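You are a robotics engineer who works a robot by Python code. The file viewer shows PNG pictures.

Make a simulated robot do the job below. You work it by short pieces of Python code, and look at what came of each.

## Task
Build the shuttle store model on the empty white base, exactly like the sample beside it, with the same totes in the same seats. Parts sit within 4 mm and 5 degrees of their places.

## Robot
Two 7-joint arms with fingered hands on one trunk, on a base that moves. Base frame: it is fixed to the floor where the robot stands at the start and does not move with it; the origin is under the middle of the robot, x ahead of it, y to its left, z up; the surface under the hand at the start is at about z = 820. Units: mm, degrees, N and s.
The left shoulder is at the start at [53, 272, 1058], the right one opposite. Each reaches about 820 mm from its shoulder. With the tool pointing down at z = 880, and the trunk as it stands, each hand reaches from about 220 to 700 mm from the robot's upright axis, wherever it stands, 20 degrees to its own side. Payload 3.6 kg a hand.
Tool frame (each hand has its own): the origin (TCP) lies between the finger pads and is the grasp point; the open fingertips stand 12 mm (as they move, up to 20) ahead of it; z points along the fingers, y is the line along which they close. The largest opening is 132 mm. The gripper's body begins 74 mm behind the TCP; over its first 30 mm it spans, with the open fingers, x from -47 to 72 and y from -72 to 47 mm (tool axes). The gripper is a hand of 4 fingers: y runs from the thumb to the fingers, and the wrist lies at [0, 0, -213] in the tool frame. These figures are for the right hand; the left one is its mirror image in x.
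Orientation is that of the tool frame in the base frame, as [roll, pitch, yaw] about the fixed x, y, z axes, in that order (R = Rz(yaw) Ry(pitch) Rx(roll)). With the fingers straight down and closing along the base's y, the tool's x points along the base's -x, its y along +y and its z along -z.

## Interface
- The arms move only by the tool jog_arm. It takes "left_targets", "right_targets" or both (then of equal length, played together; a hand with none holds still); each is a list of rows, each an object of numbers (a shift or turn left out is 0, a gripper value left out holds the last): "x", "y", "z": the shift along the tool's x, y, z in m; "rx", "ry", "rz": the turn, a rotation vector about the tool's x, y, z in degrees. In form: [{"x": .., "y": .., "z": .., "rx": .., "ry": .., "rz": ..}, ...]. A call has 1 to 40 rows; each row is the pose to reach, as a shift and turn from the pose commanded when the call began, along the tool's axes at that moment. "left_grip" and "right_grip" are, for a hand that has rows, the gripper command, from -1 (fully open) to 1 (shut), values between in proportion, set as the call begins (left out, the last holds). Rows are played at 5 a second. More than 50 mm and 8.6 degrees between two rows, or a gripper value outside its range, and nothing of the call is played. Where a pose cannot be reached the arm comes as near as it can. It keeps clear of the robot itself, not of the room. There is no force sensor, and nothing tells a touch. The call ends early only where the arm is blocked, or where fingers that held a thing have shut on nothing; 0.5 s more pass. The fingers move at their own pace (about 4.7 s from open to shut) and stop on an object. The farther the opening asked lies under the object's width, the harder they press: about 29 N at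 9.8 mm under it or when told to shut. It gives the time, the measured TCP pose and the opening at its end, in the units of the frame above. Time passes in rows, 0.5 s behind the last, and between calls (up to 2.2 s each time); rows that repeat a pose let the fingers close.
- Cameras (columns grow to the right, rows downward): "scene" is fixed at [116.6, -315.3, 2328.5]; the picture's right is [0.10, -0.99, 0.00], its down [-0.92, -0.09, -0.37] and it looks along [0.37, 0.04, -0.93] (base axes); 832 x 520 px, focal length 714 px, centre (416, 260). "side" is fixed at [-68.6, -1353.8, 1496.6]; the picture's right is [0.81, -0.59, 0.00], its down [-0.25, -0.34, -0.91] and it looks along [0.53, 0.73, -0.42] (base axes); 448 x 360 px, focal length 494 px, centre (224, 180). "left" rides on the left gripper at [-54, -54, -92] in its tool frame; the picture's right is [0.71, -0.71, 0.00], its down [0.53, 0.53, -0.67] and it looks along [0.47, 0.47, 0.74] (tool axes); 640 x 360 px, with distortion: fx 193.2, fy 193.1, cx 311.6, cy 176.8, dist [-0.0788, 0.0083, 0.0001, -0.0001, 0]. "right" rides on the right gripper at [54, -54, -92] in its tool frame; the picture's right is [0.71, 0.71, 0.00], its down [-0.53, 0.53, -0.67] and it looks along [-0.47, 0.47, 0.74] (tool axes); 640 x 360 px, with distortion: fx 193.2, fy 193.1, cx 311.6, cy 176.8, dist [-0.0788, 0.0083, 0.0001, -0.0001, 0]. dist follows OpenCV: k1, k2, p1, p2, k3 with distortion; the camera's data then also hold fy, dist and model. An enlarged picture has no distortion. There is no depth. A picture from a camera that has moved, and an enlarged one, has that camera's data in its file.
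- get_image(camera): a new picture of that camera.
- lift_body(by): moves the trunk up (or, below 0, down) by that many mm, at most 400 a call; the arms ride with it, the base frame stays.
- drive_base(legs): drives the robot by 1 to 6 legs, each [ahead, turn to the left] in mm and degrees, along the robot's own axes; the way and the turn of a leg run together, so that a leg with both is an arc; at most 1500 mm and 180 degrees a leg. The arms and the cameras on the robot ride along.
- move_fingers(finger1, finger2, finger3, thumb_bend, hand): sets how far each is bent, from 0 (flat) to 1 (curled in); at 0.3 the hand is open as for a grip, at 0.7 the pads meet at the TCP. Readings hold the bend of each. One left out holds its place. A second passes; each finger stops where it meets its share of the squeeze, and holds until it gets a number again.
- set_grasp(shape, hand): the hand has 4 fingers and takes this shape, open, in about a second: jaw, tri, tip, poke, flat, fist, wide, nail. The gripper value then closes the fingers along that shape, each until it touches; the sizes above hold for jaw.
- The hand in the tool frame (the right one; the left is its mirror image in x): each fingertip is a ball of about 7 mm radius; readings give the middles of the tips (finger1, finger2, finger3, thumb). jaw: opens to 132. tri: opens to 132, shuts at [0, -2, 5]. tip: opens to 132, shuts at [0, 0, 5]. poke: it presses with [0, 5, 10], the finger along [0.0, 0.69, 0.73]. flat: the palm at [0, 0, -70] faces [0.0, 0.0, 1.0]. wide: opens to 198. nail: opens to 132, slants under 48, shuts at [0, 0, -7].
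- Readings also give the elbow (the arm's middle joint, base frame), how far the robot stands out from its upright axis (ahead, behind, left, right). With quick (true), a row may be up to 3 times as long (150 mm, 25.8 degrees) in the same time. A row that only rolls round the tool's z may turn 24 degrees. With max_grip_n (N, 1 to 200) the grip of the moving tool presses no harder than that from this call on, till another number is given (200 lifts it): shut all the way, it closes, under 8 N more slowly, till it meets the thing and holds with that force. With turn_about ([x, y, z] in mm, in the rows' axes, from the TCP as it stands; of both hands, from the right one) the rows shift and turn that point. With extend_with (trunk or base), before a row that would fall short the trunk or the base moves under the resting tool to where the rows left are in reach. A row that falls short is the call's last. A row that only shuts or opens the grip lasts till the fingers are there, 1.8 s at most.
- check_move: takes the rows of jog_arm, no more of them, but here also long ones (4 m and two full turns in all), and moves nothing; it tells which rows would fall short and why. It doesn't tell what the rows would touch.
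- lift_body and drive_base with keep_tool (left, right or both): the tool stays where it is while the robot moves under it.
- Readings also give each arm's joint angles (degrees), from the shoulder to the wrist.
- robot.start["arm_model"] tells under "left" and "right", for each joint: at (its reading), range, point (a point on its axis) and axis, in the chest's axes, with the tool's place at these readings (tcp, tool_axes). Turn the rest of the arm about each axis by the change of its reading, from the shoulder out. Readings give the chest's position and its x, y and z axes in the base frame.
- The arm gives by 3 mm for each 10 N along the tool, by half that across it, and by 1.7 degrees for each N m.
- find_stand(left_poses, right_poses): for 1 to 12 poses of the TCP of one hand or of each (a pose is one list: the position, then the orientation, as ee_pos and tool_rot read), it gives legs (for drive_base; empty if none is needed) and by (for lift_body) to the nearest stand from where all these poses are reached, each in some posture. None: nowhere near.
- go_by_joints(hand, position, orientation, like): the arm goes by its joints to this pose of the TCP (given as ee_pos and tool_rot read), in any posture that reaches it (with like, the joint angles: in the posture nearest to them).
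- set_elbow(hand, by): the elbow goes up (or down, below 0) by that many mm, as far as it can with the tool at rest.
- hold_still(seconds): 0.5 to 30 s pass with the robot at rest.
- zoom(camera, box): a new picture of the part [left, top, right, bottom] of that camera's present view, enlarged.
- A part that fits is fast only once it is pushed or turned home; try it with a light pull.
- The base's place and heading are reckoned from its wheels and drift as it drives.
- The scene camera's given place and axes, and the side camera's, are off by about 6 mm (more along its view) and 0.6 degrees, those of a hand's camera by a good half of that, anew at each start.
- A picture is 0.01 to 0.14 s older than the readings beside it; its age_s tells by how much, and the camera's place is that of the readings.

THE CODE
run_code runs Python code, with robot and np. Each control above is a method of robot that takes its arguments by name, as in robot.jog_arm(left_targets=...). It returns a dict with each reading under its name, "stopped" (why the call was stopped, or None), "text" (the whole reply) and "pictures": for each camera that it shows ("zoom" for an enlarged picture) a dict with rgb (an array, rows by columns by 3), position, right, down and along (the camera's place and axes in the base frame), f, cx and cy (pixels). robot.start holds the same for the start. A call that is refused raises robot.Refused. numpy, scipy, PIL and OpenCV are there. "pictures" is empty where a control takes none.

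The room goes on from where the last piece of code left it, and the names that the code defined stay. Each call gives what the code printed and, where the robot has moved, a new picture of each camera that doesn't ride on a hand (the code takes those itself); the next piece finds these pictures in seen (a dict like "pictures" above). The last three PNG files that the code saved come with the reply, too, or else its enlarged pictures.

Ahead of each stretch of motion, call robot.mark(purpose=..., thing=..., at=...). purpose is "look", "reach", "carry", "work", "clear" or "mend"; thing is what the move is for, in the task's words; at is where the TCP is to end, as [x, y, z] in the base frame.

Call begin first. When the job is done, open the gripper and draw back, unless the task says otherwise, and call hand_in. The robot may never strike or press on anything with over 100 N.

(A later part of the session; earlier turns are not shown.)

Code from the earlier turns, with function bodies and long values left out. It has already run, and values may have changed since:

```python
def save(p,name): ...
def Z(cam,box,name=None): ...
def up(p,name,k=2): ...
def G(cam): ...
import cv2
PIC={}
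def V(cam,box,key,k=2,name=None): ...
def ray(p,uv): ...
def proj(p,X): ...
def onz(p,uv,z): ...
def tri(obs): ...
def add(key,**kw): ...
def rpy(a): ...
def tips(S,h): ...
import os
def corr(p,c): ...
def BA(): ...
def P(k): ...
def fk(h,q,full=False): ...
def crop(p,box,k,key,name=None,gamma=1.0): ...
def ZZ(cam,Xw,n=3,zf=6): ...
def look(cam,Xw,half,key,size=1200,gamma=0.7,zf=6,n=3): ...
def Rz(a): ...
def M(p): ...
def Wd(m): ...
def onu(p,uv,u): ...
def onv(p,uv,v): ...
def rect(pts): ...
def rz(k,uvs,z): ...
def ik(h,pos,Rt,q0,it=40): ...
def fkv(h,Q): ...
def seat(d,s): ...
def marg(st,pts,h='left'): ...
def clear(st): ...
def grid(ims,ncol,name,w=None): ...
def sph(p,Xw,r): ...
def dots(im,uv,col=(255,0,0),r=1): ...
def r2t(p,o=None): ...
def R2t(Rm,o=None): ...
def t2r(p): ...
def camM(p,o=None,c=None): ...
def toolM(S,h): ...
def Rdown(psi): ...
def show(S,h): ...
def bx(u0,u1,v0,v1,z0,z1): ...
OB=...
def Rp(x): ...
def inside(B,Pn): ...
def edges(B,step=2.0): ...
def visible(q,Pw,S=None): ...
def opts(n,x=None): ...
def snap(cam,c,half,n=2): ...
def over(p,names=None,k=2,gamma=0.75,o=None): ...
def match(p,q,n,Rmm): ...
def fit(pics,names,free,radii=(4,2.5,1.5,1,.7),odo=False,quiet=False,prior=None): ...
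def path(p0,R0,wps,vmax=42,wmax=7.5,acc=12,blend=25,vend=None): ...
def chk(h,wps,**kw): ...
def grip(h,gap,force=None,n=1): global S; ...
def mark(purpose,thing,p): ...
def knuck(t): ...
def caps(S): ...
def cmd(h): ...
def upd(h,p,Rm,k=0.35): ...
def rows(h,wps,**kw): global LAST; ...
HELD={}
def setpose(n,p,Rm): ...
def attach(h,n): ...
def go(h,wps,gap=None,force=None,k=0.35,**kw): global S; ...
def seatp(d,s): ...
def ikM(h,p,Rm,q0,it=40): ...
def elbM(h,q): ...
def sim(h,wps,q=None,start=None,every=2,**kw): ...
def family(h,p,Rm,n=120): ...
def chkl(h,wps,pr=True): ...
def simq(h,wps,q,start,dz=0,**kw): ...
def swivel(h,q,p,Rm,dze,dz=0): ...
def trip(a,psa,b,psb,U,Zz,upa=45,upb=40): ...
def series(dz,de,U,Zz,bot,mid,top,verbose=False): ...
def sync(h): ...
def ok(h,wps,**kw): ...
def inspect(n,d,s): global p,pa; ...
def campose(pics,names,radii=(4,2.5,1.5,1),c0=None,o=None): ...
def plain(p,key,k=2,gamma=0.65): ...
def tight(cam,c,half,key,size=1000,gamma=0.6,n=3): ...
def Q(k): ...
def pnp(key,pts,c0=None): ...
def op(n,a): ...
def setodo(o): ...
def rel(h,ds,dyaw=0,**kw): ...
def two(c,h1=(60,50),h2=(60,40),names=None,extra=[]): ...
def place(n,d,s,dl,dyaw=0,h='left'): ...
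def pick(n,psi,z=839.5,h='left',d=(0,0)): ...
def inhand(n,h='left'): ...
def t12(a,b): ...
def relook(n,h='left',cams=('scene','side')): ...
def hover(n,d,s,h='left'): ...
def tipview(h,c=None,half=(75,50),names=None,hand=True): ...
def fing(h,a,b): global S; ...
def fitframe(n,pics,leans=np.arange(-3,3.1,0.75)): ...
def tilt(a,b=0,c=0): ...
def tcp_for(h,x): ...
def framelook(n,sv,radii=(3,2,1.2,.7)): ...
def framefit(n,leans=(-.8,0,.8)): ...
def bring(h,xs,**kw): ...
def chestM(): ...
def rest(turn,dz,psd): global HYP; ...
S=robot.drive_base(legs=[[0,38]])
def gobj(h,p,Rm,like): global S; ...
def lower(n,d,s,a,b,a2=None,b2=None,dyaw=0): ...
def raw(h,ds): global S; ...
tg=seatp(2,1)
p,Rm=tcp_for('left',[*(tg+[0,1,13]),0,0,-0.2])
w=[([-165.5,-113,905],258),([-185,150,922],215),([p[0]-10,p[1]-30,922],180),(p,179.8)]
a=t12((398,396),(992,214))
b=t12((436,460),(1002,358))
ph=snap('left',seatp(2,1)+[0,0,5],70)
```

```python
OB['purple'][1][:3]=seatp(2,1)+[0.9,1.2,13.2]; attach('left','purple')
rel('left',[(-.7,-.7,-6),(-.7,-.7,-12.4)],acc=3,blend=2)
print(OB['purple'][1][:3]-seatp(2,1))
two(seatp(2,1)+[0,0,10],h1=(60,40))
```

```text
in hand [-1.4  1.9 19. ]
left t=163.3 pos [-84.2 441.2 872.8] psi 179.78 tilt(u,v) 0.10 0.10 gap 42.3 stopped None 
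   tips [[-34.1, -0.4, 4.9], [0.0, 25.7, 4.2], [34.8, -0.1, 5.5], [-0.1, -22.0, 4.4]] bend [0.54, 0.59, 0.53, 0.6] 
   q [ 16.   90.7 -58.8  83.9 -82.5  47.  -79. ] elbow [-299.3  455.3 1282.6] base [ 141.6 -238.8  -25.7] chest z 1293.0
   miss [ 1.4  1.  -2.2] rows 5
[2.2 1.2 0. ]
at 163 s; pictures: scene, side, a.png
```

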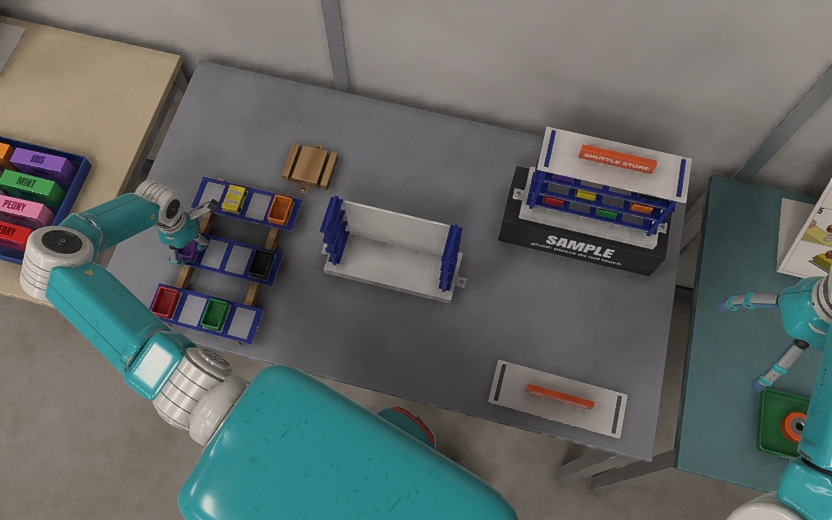

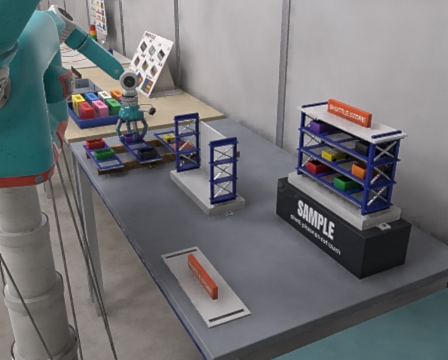

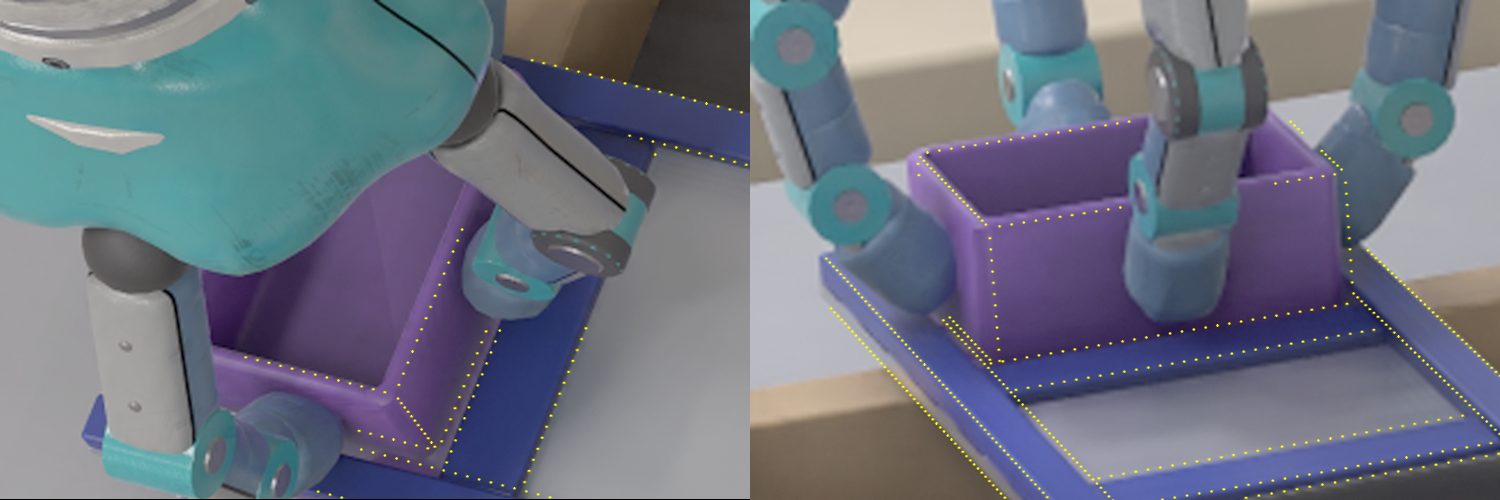

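```python
mark('clear','purple tote',seatp(2,1)+[0,0,60])
grip('left',72); HELD.pop('left'); OB['purple'][1]=np.array([*(seatp(2,1)+[.5,1,.3]),0,0,-.2])
x=OB['D1'][1]; print(x)
p0,_=cmd('left')
w=[([p0[0],p0[1],920],180),([x[0],x[1]+6,920],135),([x[0],x[1]+6,885],135)]
ok('left',w); sim('left',w)
two(seatp(2,1)+[0,0,10],h1=(60,40))
```

```text
left t=164.7 pos [-84.3 441.2 873. ] psi 179.78 tilt(u,v) 0.10 0.10 gap 72.1 stopped None 
   tips [[-42.6, 0.4, 5.7], [0.1, 42.5, 5.2], [43.6, -0.3, 4.3], [-0.1, -42.9, 4.8]] bend [0.48, 0.48, 0.48, 0.48] 
   q [ 16.   90.7 -58.8  83.9 -82.5  47.  -79. ] elbow [-299.3  455.3 1282.6] base [ 141.6 -238.8  -25.7] chest z 1293.0
[-219.6  358.3  849.3    0.     0.     0. ]
1 [-85. 441. 880.] True [ 16.  92. -59.  85. -82.  47. -78.] [-300.  456. 1287.]
3 [-90. 438. 916.] True [ 16.  97. -58.  91. -80.  48. -78.] [-308.  458. 1318.]
5 [-128.  416.  920.] True [ 12. 103. -59. 102. -84.  42. -83.] [-320.  460. 1345.]
7 [-171.  392.  920.] True [  9. 107. -60. 113. -92.  36. -86.] [-329.  459. 1366.]
9 [-211.  369.  919.] True [   6.  110.  -62.  123. -105.   32.  -86.] [-334.  457. 1379.]
11 [-220.  364.  891.] True [   4.  105.  -63.  121. -113.   33.  -83.] [-331.  463. 1352.]
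12 [-220.  364.  885.] True [   4.  104.  -63.  121. -113.   33.  -83.] [-331.  464. 1346.]
at 165 s; pictures: scene, side, a.png
```

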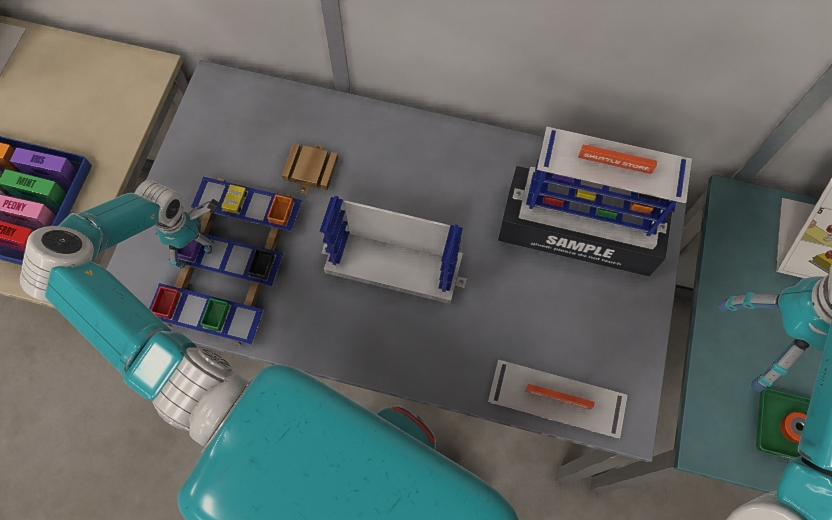

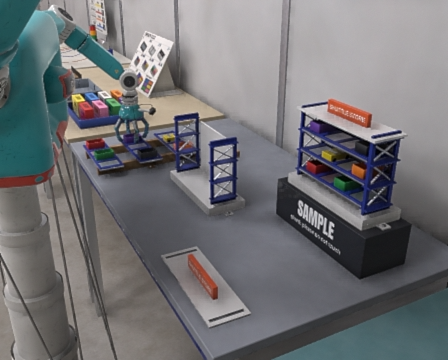

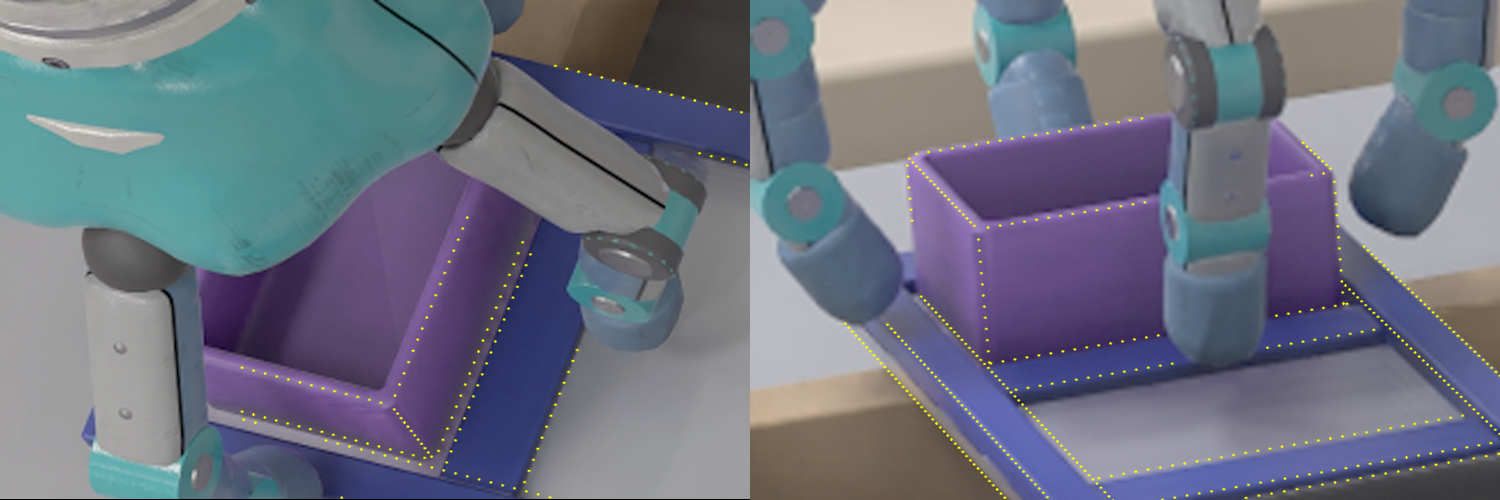

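```python
w=[([p0[0],p0[1],905],180),([x[0],x[1]+6,905],135),([x[0],x[1]+6,880],135)]
ok('left',w,blend=15)
mark('reach','bottom deck',[x[0],x[1]+6,858.6])
go('left',w,gap=132,force=20,blend=15)
c=x[:3]+[0,0,10]
ps_=[snap('scene',c,(140,70)),snap('side',c,(120,60))]
fit(ps_,'D1',(0,1,5),radii=(2,1.2,.7))
ph=snap('left',c+[0,-20,0],110); o=fit([ph],['D1','D2'],(0,1,2),odo=True,radii=(3,2,1.2,.7))
grid([over(ph,k=2)],1,'b.png')
two(c+[0,0,40],h1=(150,110),h2=(140,110))
```

```text
left t=167.3 pos [-219.2  364.1  878.5] psi 134.78 tilt(u,v) 0.00 0.14 gap 131.4 stopped None 
   tips [[-72.9, 0.0, 6.1], [-0.2, 72.7, 4.8], [73.3, -0.5, 4.8], [-0.4, -72.9, 4.8]] bend [0.29, 0.3, 0.3, 0.31] 
   q [   3.6  103.2  -62.7  120.1 -113.7   33.2  -83.1] elbow [-326.6  462.9 1343.4] base [ 141.6 -238.8  -25.7] chest z 1293.0
   miss [ 0.4 -0.2 -1.5] rows 11
fit ['D1'] [-219.53, 358.26, 849.3, 0.0, 0.0, 0.02] change [0.1, -0.01, 0.0, 0.0, 0.0, -0.01] n 907 med 0.18
fit odo ['D1', 'D2'] [-0.45, 9.74, -1.49, 0.45] change [3.15, -0.16, -1.79, 0.0] n 681 med 0.21
at 167 s; pictures: scene, side, b.png, a.png
```

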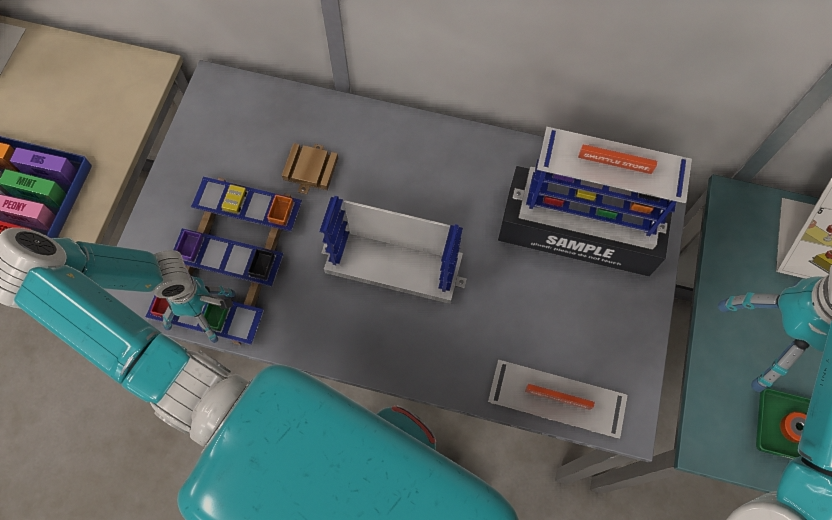

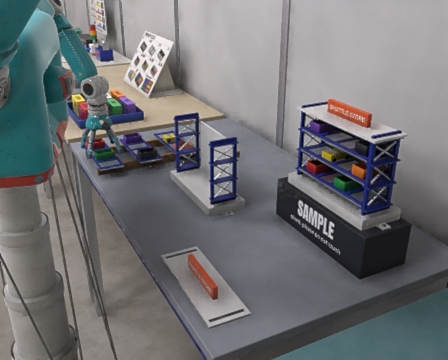

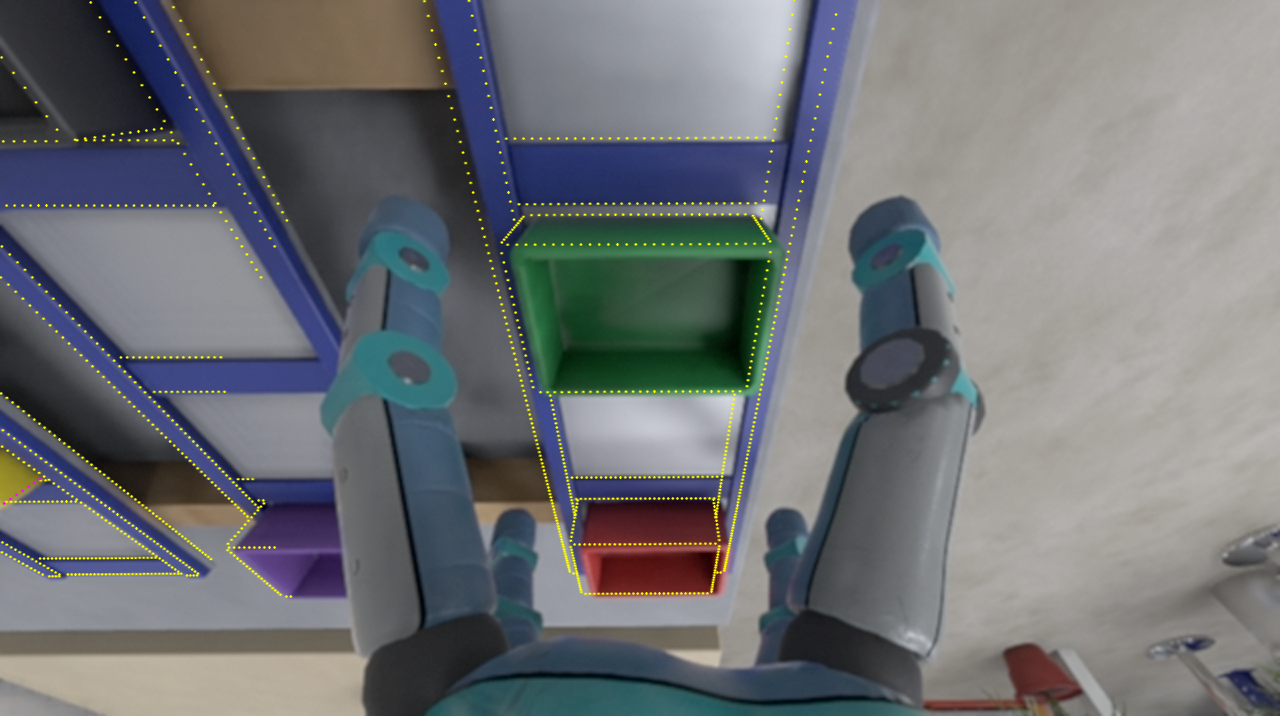

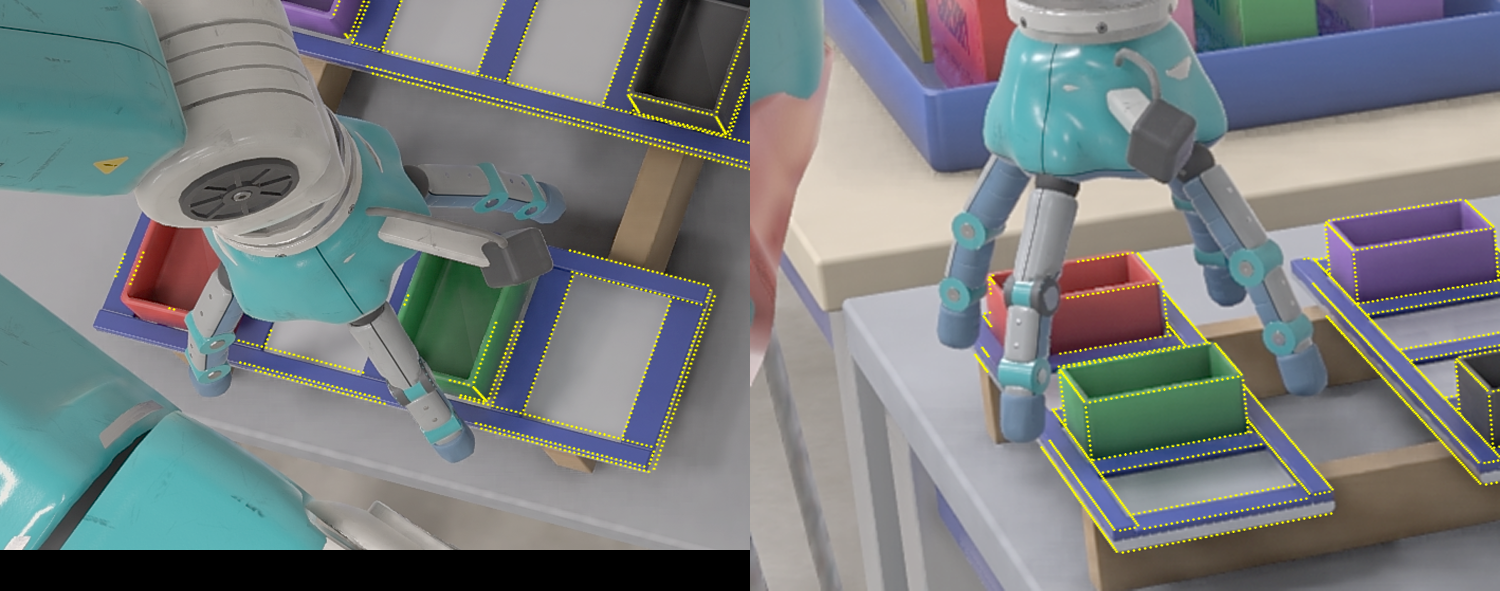

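```python
print('cam corner', t12((553,262),(1194,122)), t12((497,290),(1130,160)))
tipview('left')
```

```text
(array([-215.8,  258.9,  995. ]), [4.0, 4.0])
(array([-230.7,  281.9,  977.4]), [0.7, 0.7])
cam corner [-215.8  258.9  995. ] [-230.7  281.9  977.4]
at 167 s; pictures: a.png
```

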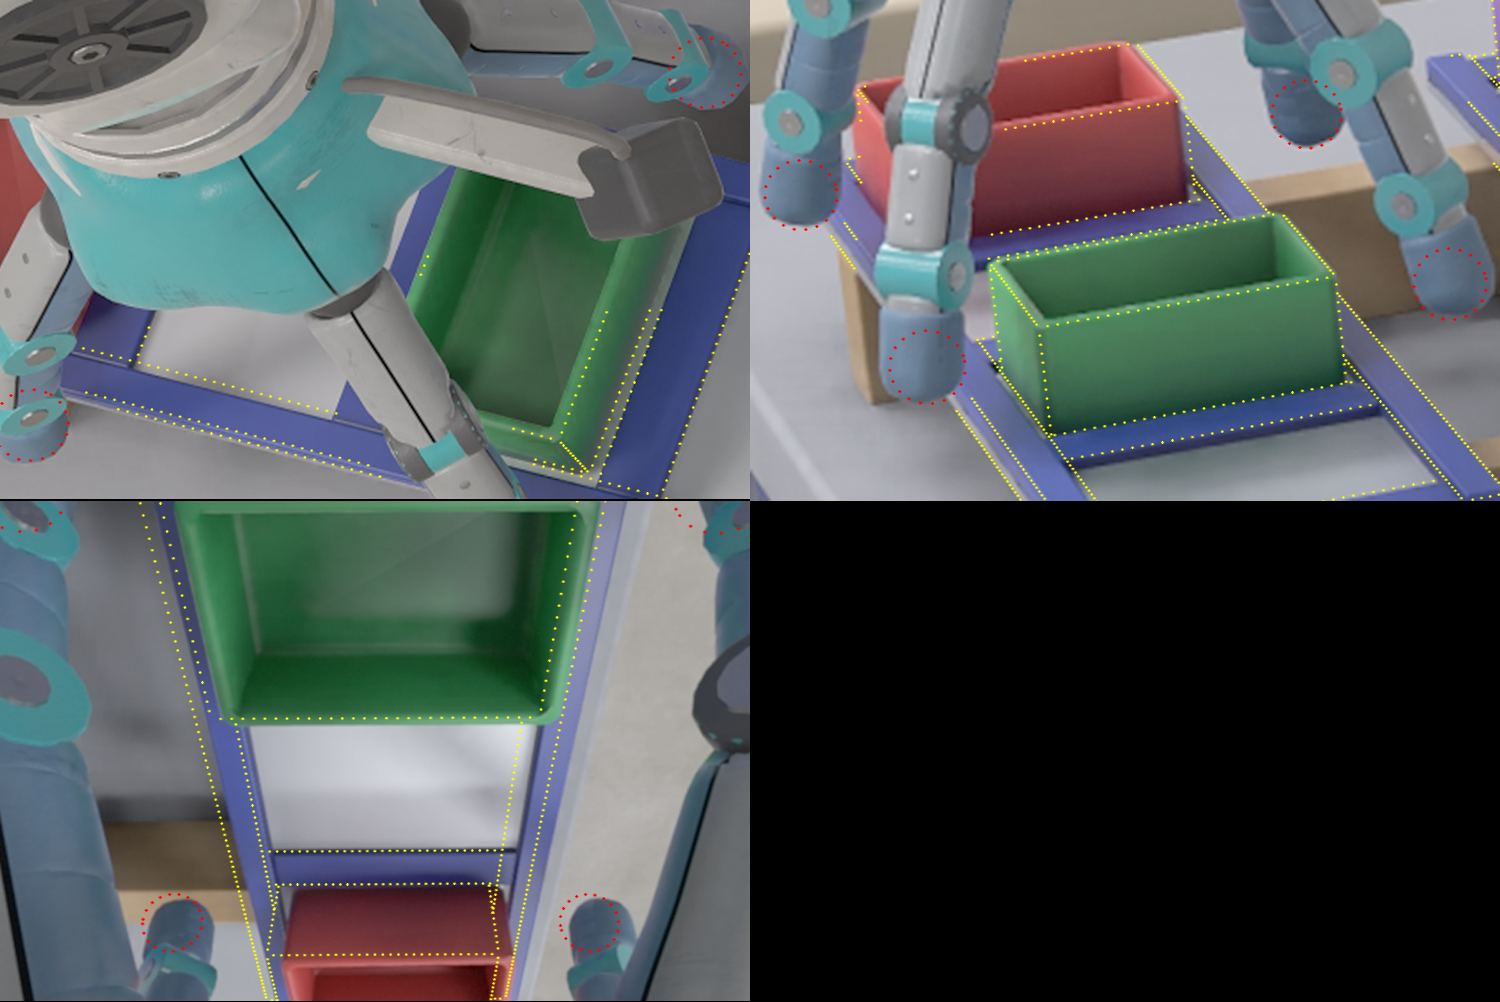

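```python
go('left',[([x[0],x[1]+6,858.8],135)],vmax=20,acc=6,k=.5)
tipview('left',half=(95,65),hand=False)
```

```text
left t=168.4 pos [-219.4  364.4  857.8] psi 134.88 tilt(u,v) 0.00 0.14 gap 131.4 stopped None 
   tips [[-72.9, 0.0, 6.1], [-0.2, 72.7, 4.8], [73.3, -0.5, 4.8], [-0.4, -72.9, 4.8]] bend [0.29, 0.3, 0.3, 0.31] 
   q [   3.1   99.5  -63.   117.3 -116.3   33.5  -82.3] elbow [-330.9  469.  1322.3] base [ 141.6 -238.8  -25.7] chest z 1293.0
   miss [ 0.3  0.1 -1. ] rows 4
at 168 s; pictures: scene, side, a.png
```

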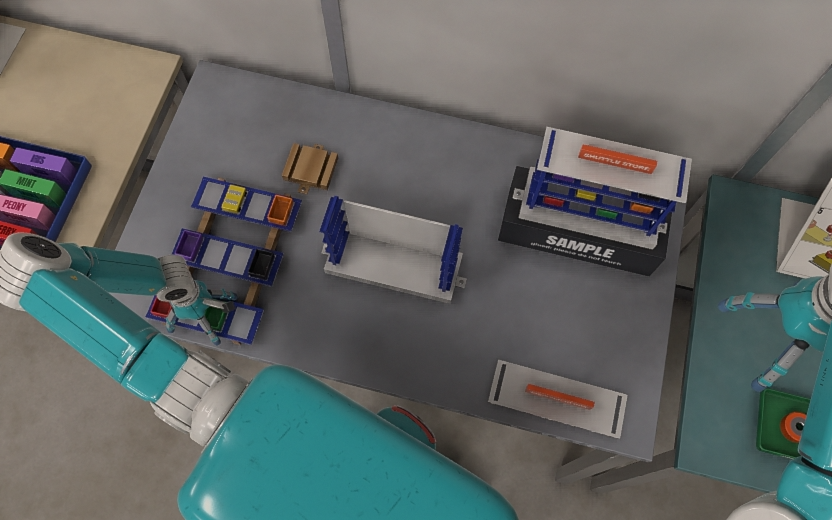

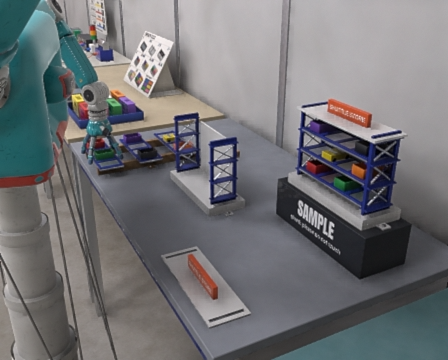

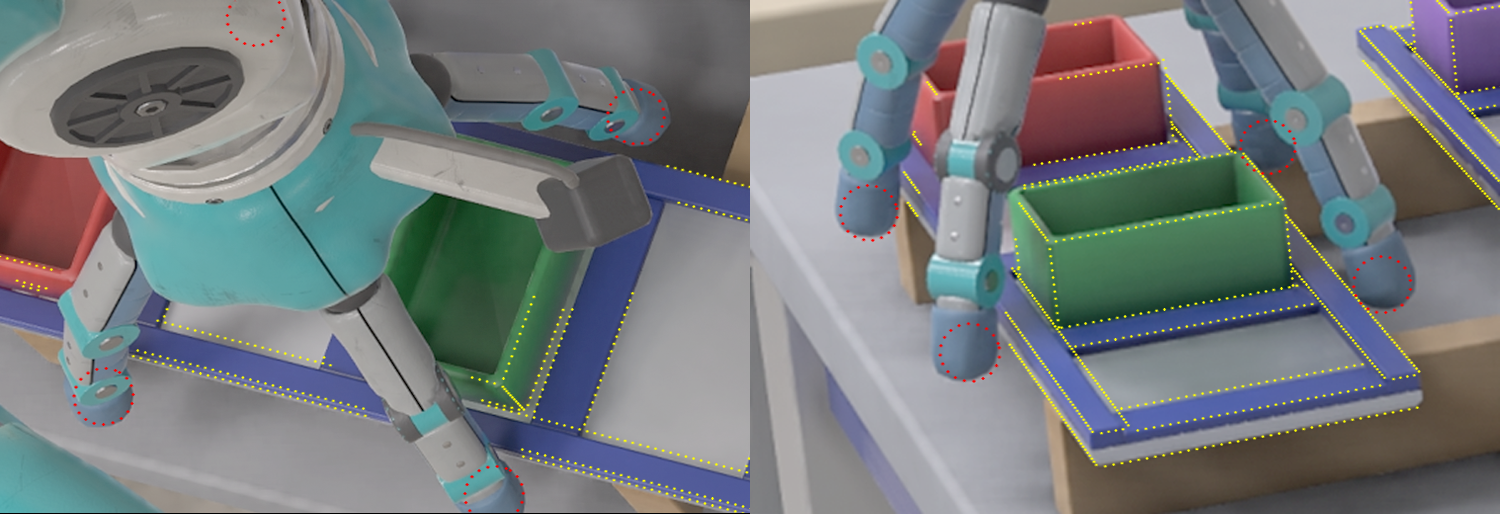

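```python
fing('left',.39,.39)
tipview('left',half=(95,65),hand=True)
```

```text
left t=169.7 pos [-219.4  364.4  857.9] psi 134.88 tilt(u,v) 0.00 0.14 gap 76.7 stopped None 
   tips [[-65.1, 1.0, 4.5], [-0.1, 65.8, 5.3], [62.6, -0.1, 5.5], [-0.6, -63.7, 4.7]] bend [0.34, 0.34, 0.36, 0.34] 
   q [   3.1   99.5  -63.   117.3 -116.3   33.5  -82.2] elbow [-330.9  469.  1322.3] base [ 141.6 -238.8  -25.7] chest z 1293.0
at 170 s; pictures: scene, side, a.png
```

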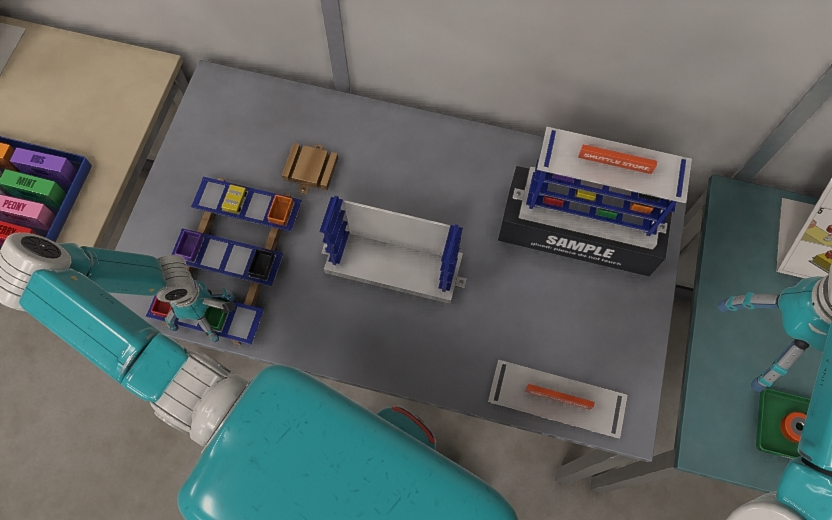

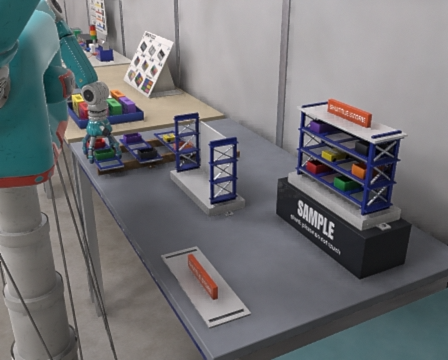

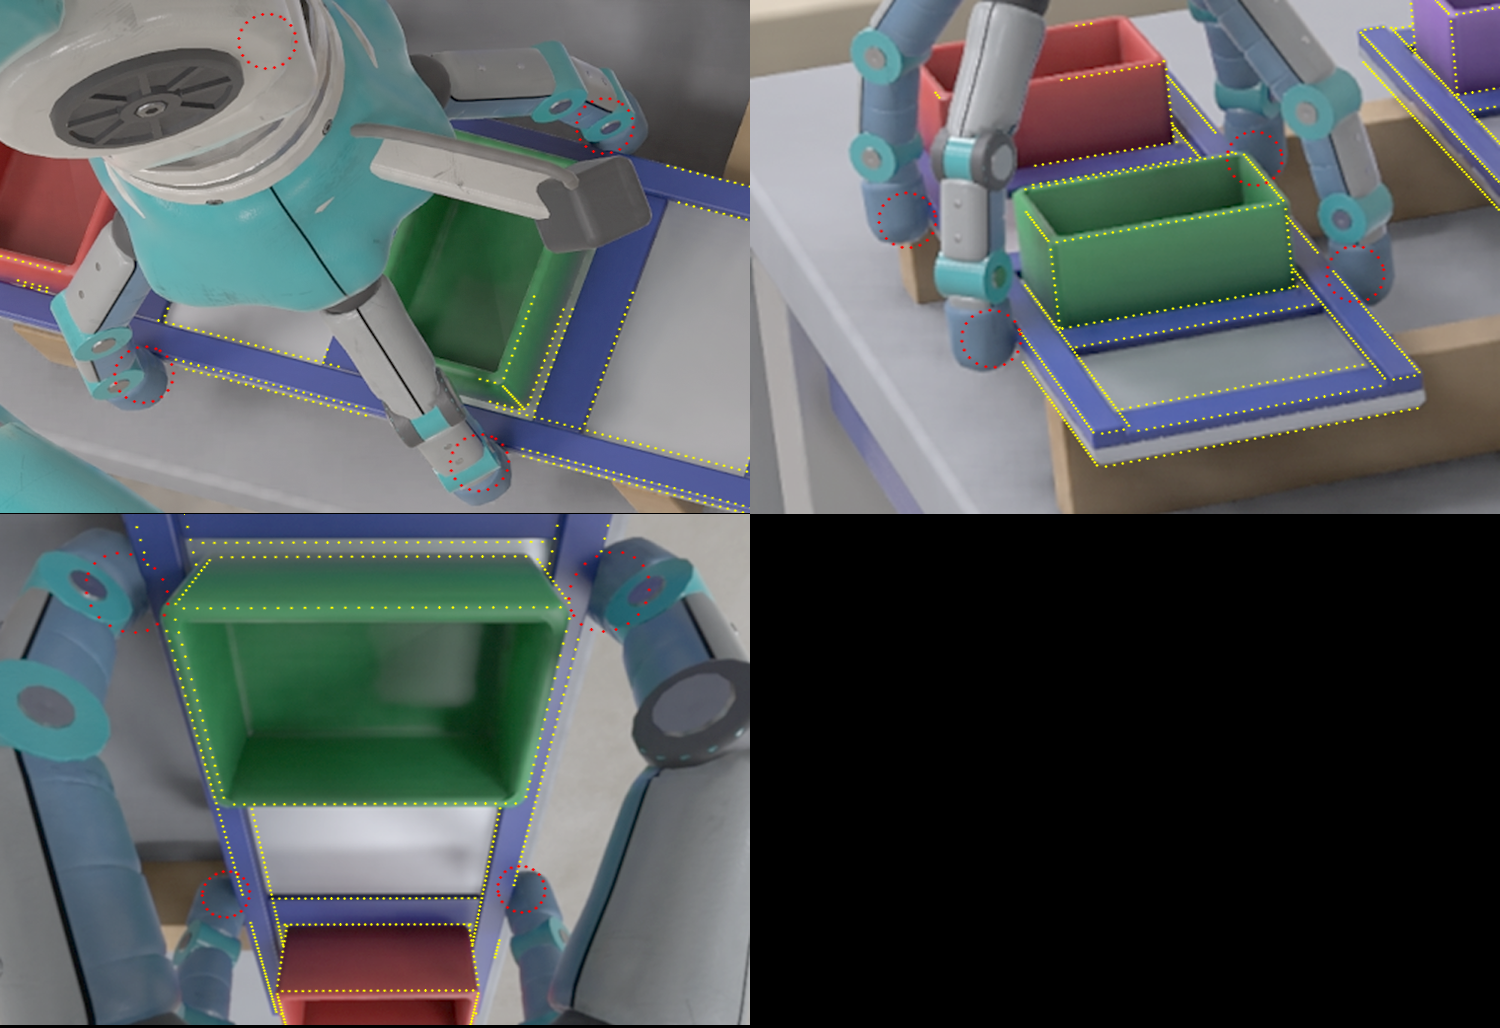

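```python
ON={'D1':['red','green'],'D2':['purple','black'],'D3':['shuttle','orange']}
LOC={}
for d,ts in ON.items():
    for t in ts: LOC[t]=(Rp(OB[d][1]).T@(OB[t][1][:3]-OB[d][1][:3]),Rp(OB[d][1]).T@Rp(OB[t][1]))
def ride(d):
    for t in ON[d]: setpose(t,OB[d][1][:3]+Rp(OB[d][1])@LOC[t][0],Rp(OB[d][1])@LOC[t][1])
def deckfit(d,free=(0,1,2,3,4,5),radii=(2,1.2,.7)):
    ride(d); c=OB[d][1][:3]+[0,0,8]
    ps=[snap(cam,c+[0,s,0],(80,60)) for cam in('scene','side') for s in(65,-65)]
    fit(ps,d,free,radii=radii); ride(d)
    grid([over(p,k=750/p['rgb'].shape[1],gamma=.8) for p in ps],2,'a.png'); return ps
attach('left','D1')
mark('carry','bottom deck',[-28,6,869])
rel('left',[(0,0,16)],vmax=8,acc=4)
ps=deckfit('D1'); attach('left','D1')
```

```text
in hand [-4.3 -4.3  8.6]
left t=170.9 pos [-219.9  365.1  875. ] psi 134.78 tilt(u,v) 0.00 0.14 gap 74.2 stopped None 
   tips [[-64.1, 0.4, 4.8], [-0.7, 64.9, 4.1], [59.9, 0.2, 5.0], [0.1, -62.3, 4.9]] bend [0.35, 0.35, 0.37, 0.37] 
   q [   3.4  102.4  -62.6  119.4 -114.1   33.2  -83. ] elbow [-329.7  465.3 1339.1] base [ 141.6 -238.8  -25.7] chest z 1293.0
   miss [-0.4  0.8  0.7] rows 4
fit ['D1'] [-218.93, 358.63, 865.28, 0.52, -0.08, -0.16] change [1.03, -0.38, -1.12, 0.52, -0.08, -0.08] n 939 med 0.13
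in hand [-5.3 -3.9  9.7]
at 171 s; pictures: scene, side, a.png
```

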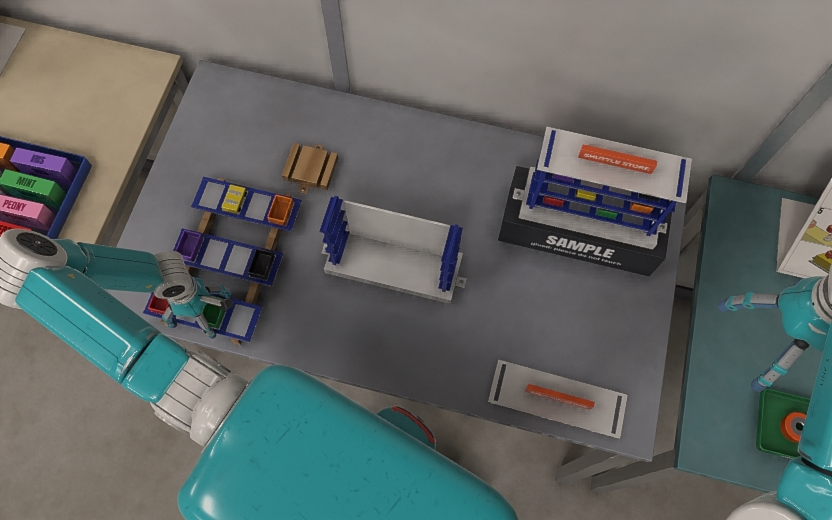

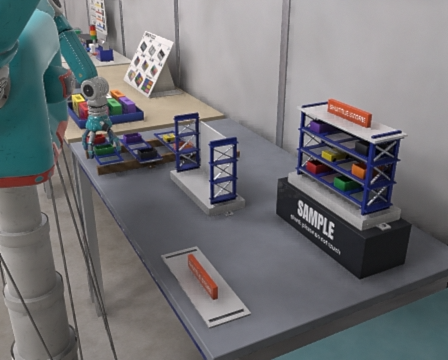

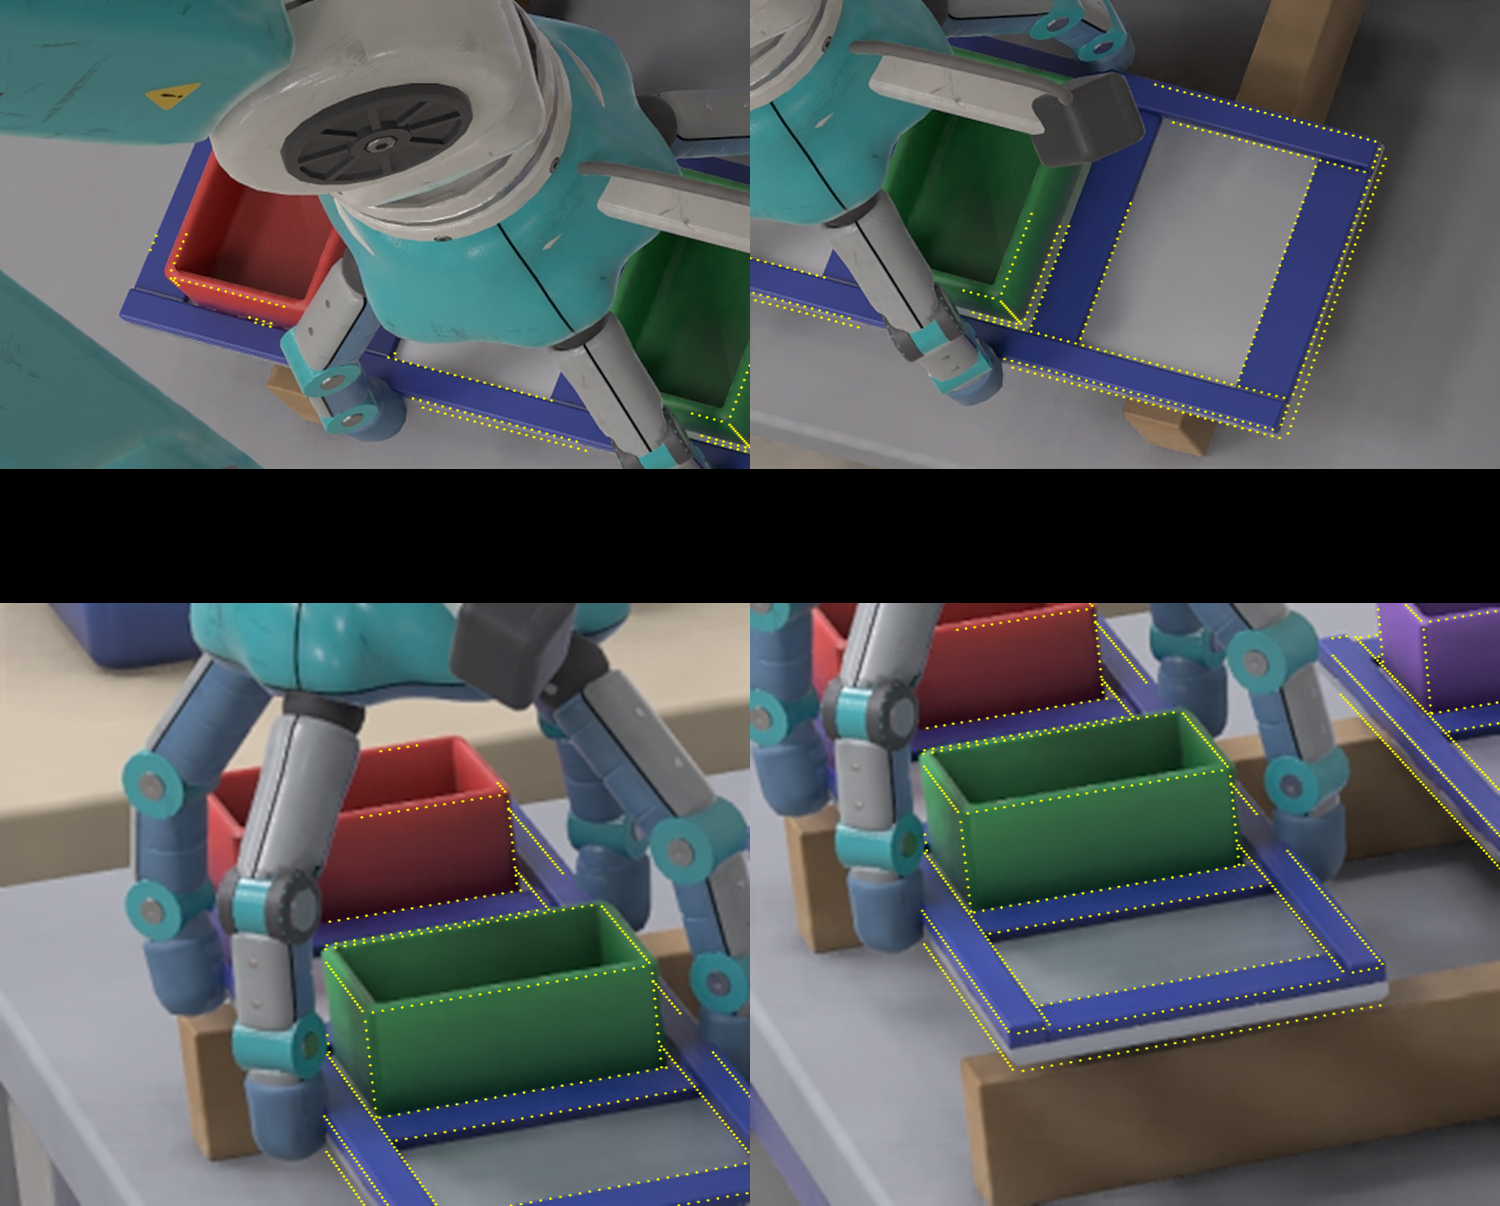

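```python
def wfor(h,xs): return [tcp_for(h,x) for x in xs]
w=wfor('left',[[-215,220,868,0,0,0],[-135,8,866,0,0,0],[-95,0,865,0,0,0]])
ok('left',w,vmax=36,acc=8,blend=40)
go('left',w,vmax=36,acc=8,blend=40); print(OB['D1'][1])
ps=deckfit('D1',radii=(3,2,1.2,.7)); attach('left','D1')
```

```text
left t=175.1 pos [-95.7   7.9 875.7] psi 134.88 tilt(u,v) -0.85 0.00 gap 74.2 stopped None 
   tips [[-64.1, 0.4, 4.8], [-0.7, 64.9, 4.1], [59.9, 0.2, 5.0], [-0.5, -60.9, 5.0]] bend [0.35, 0.35, 0.37, 0.37] 
   q [  41.    45.3  -61.8  103.6 -122.7   82.9  -57.3] elbow [-184.7  282.2 1135.7] base [ 141.6 -238.8  -25.7] chest z 1292.9
   miss [0.2 1.4 1. ] rows 16
[-94.8   1.3 866.1  -0.3  -0.2  -0.1]
fit ['D1'] [-93.98, 1.63, 864.76, -0.46, -0.95, -0.63] change [0.78, 0.34, -1.32, -0.13, -0.73, -0.58] n 1102 med 0.16
in hand [-5.6 -3.1 11. ]
at 175 s; pictures: scene, side, a.png
```

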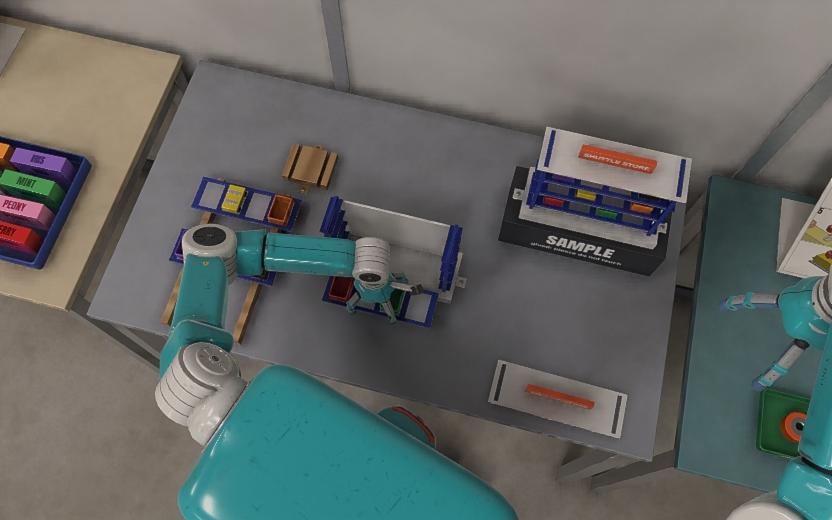

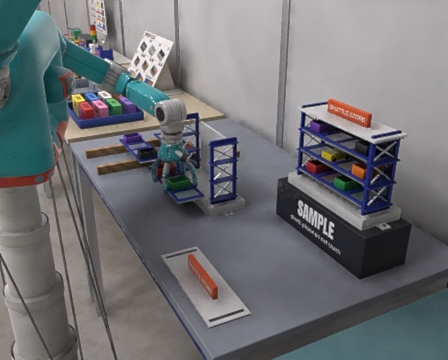

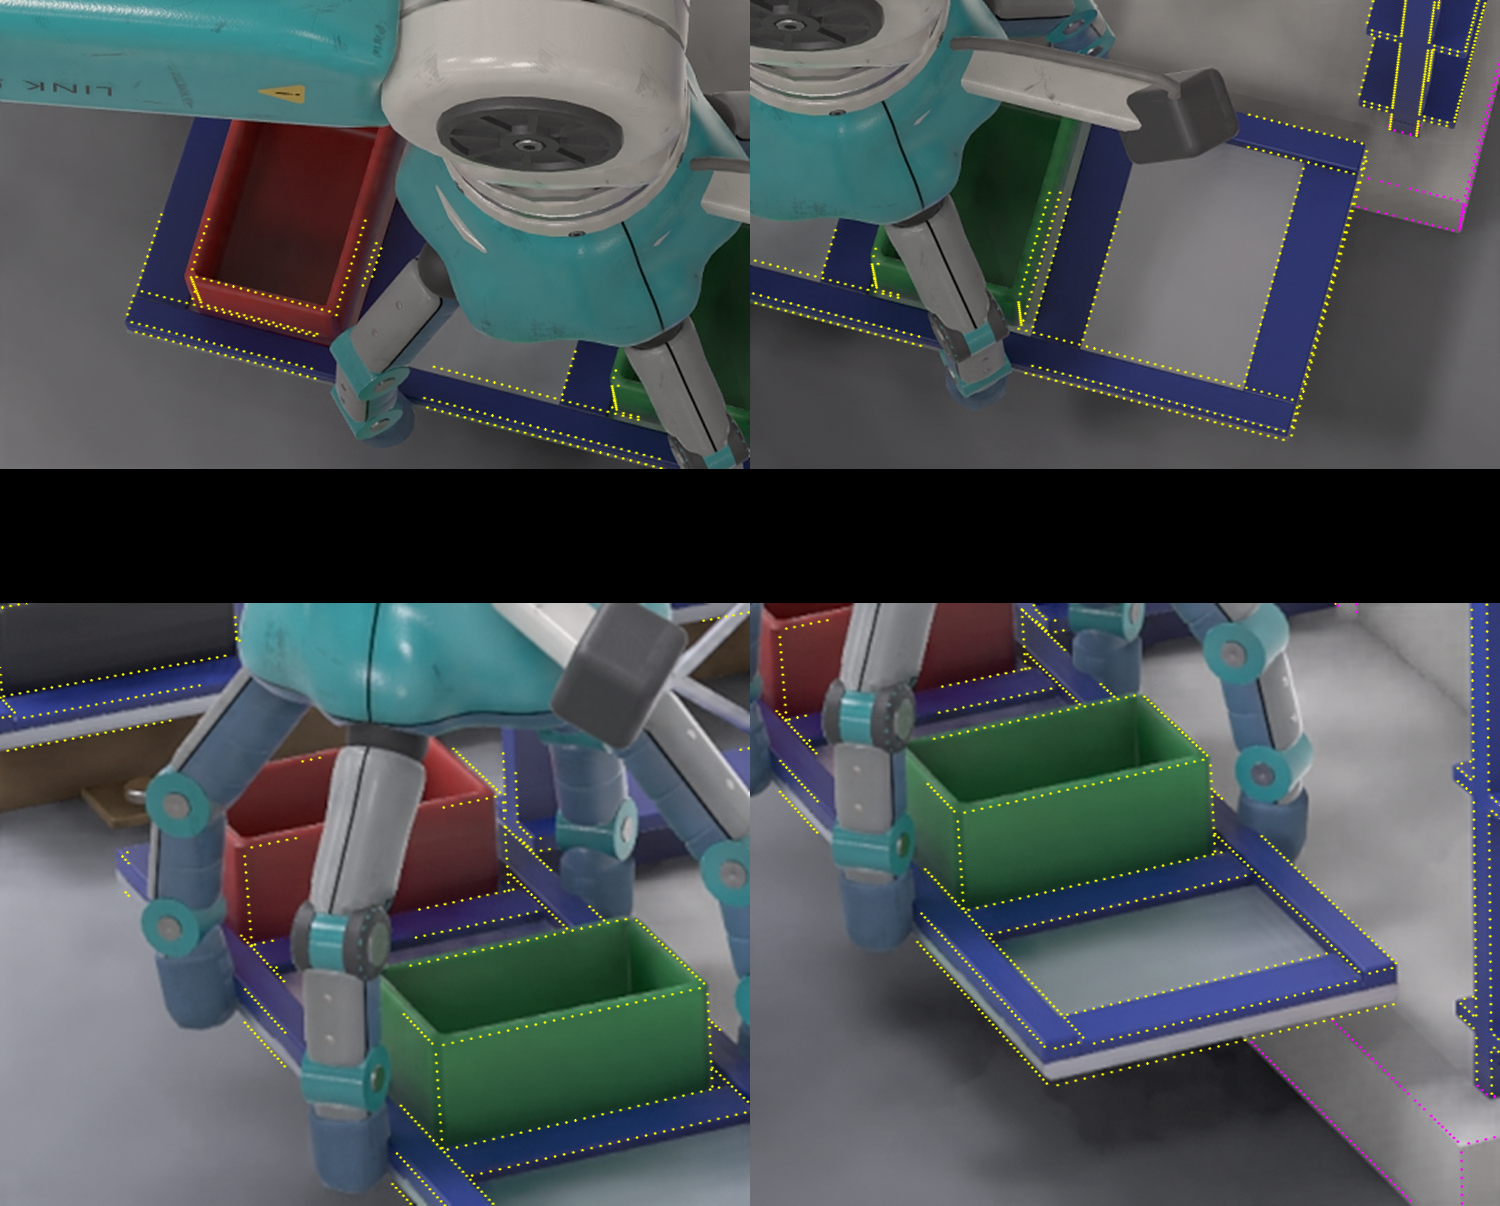

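```python
old=PIC['t3']
p,Rm=toolM(S,'left'); new=tight('left',p-[0,0,8],(95,65),'t4',size=800); os.remove('t4.png')
print(old['rgb'].shape,new['rgb'].shape)
full=G('left')
pl=snap('left',[-50,120,870],45)
grid([cv2.resize(old['rgb'],(750,513)),cv2.resize(new['rgb'],(750,513)),cv2.resize(full['rgb'],(750,422)),over(pl,k=750/pl['rgb'].shape[1])],2,'a.png')
```

```text
(686, 1006, 3) (686, 1002, 3)
at 175 s; pictures: a.png
```

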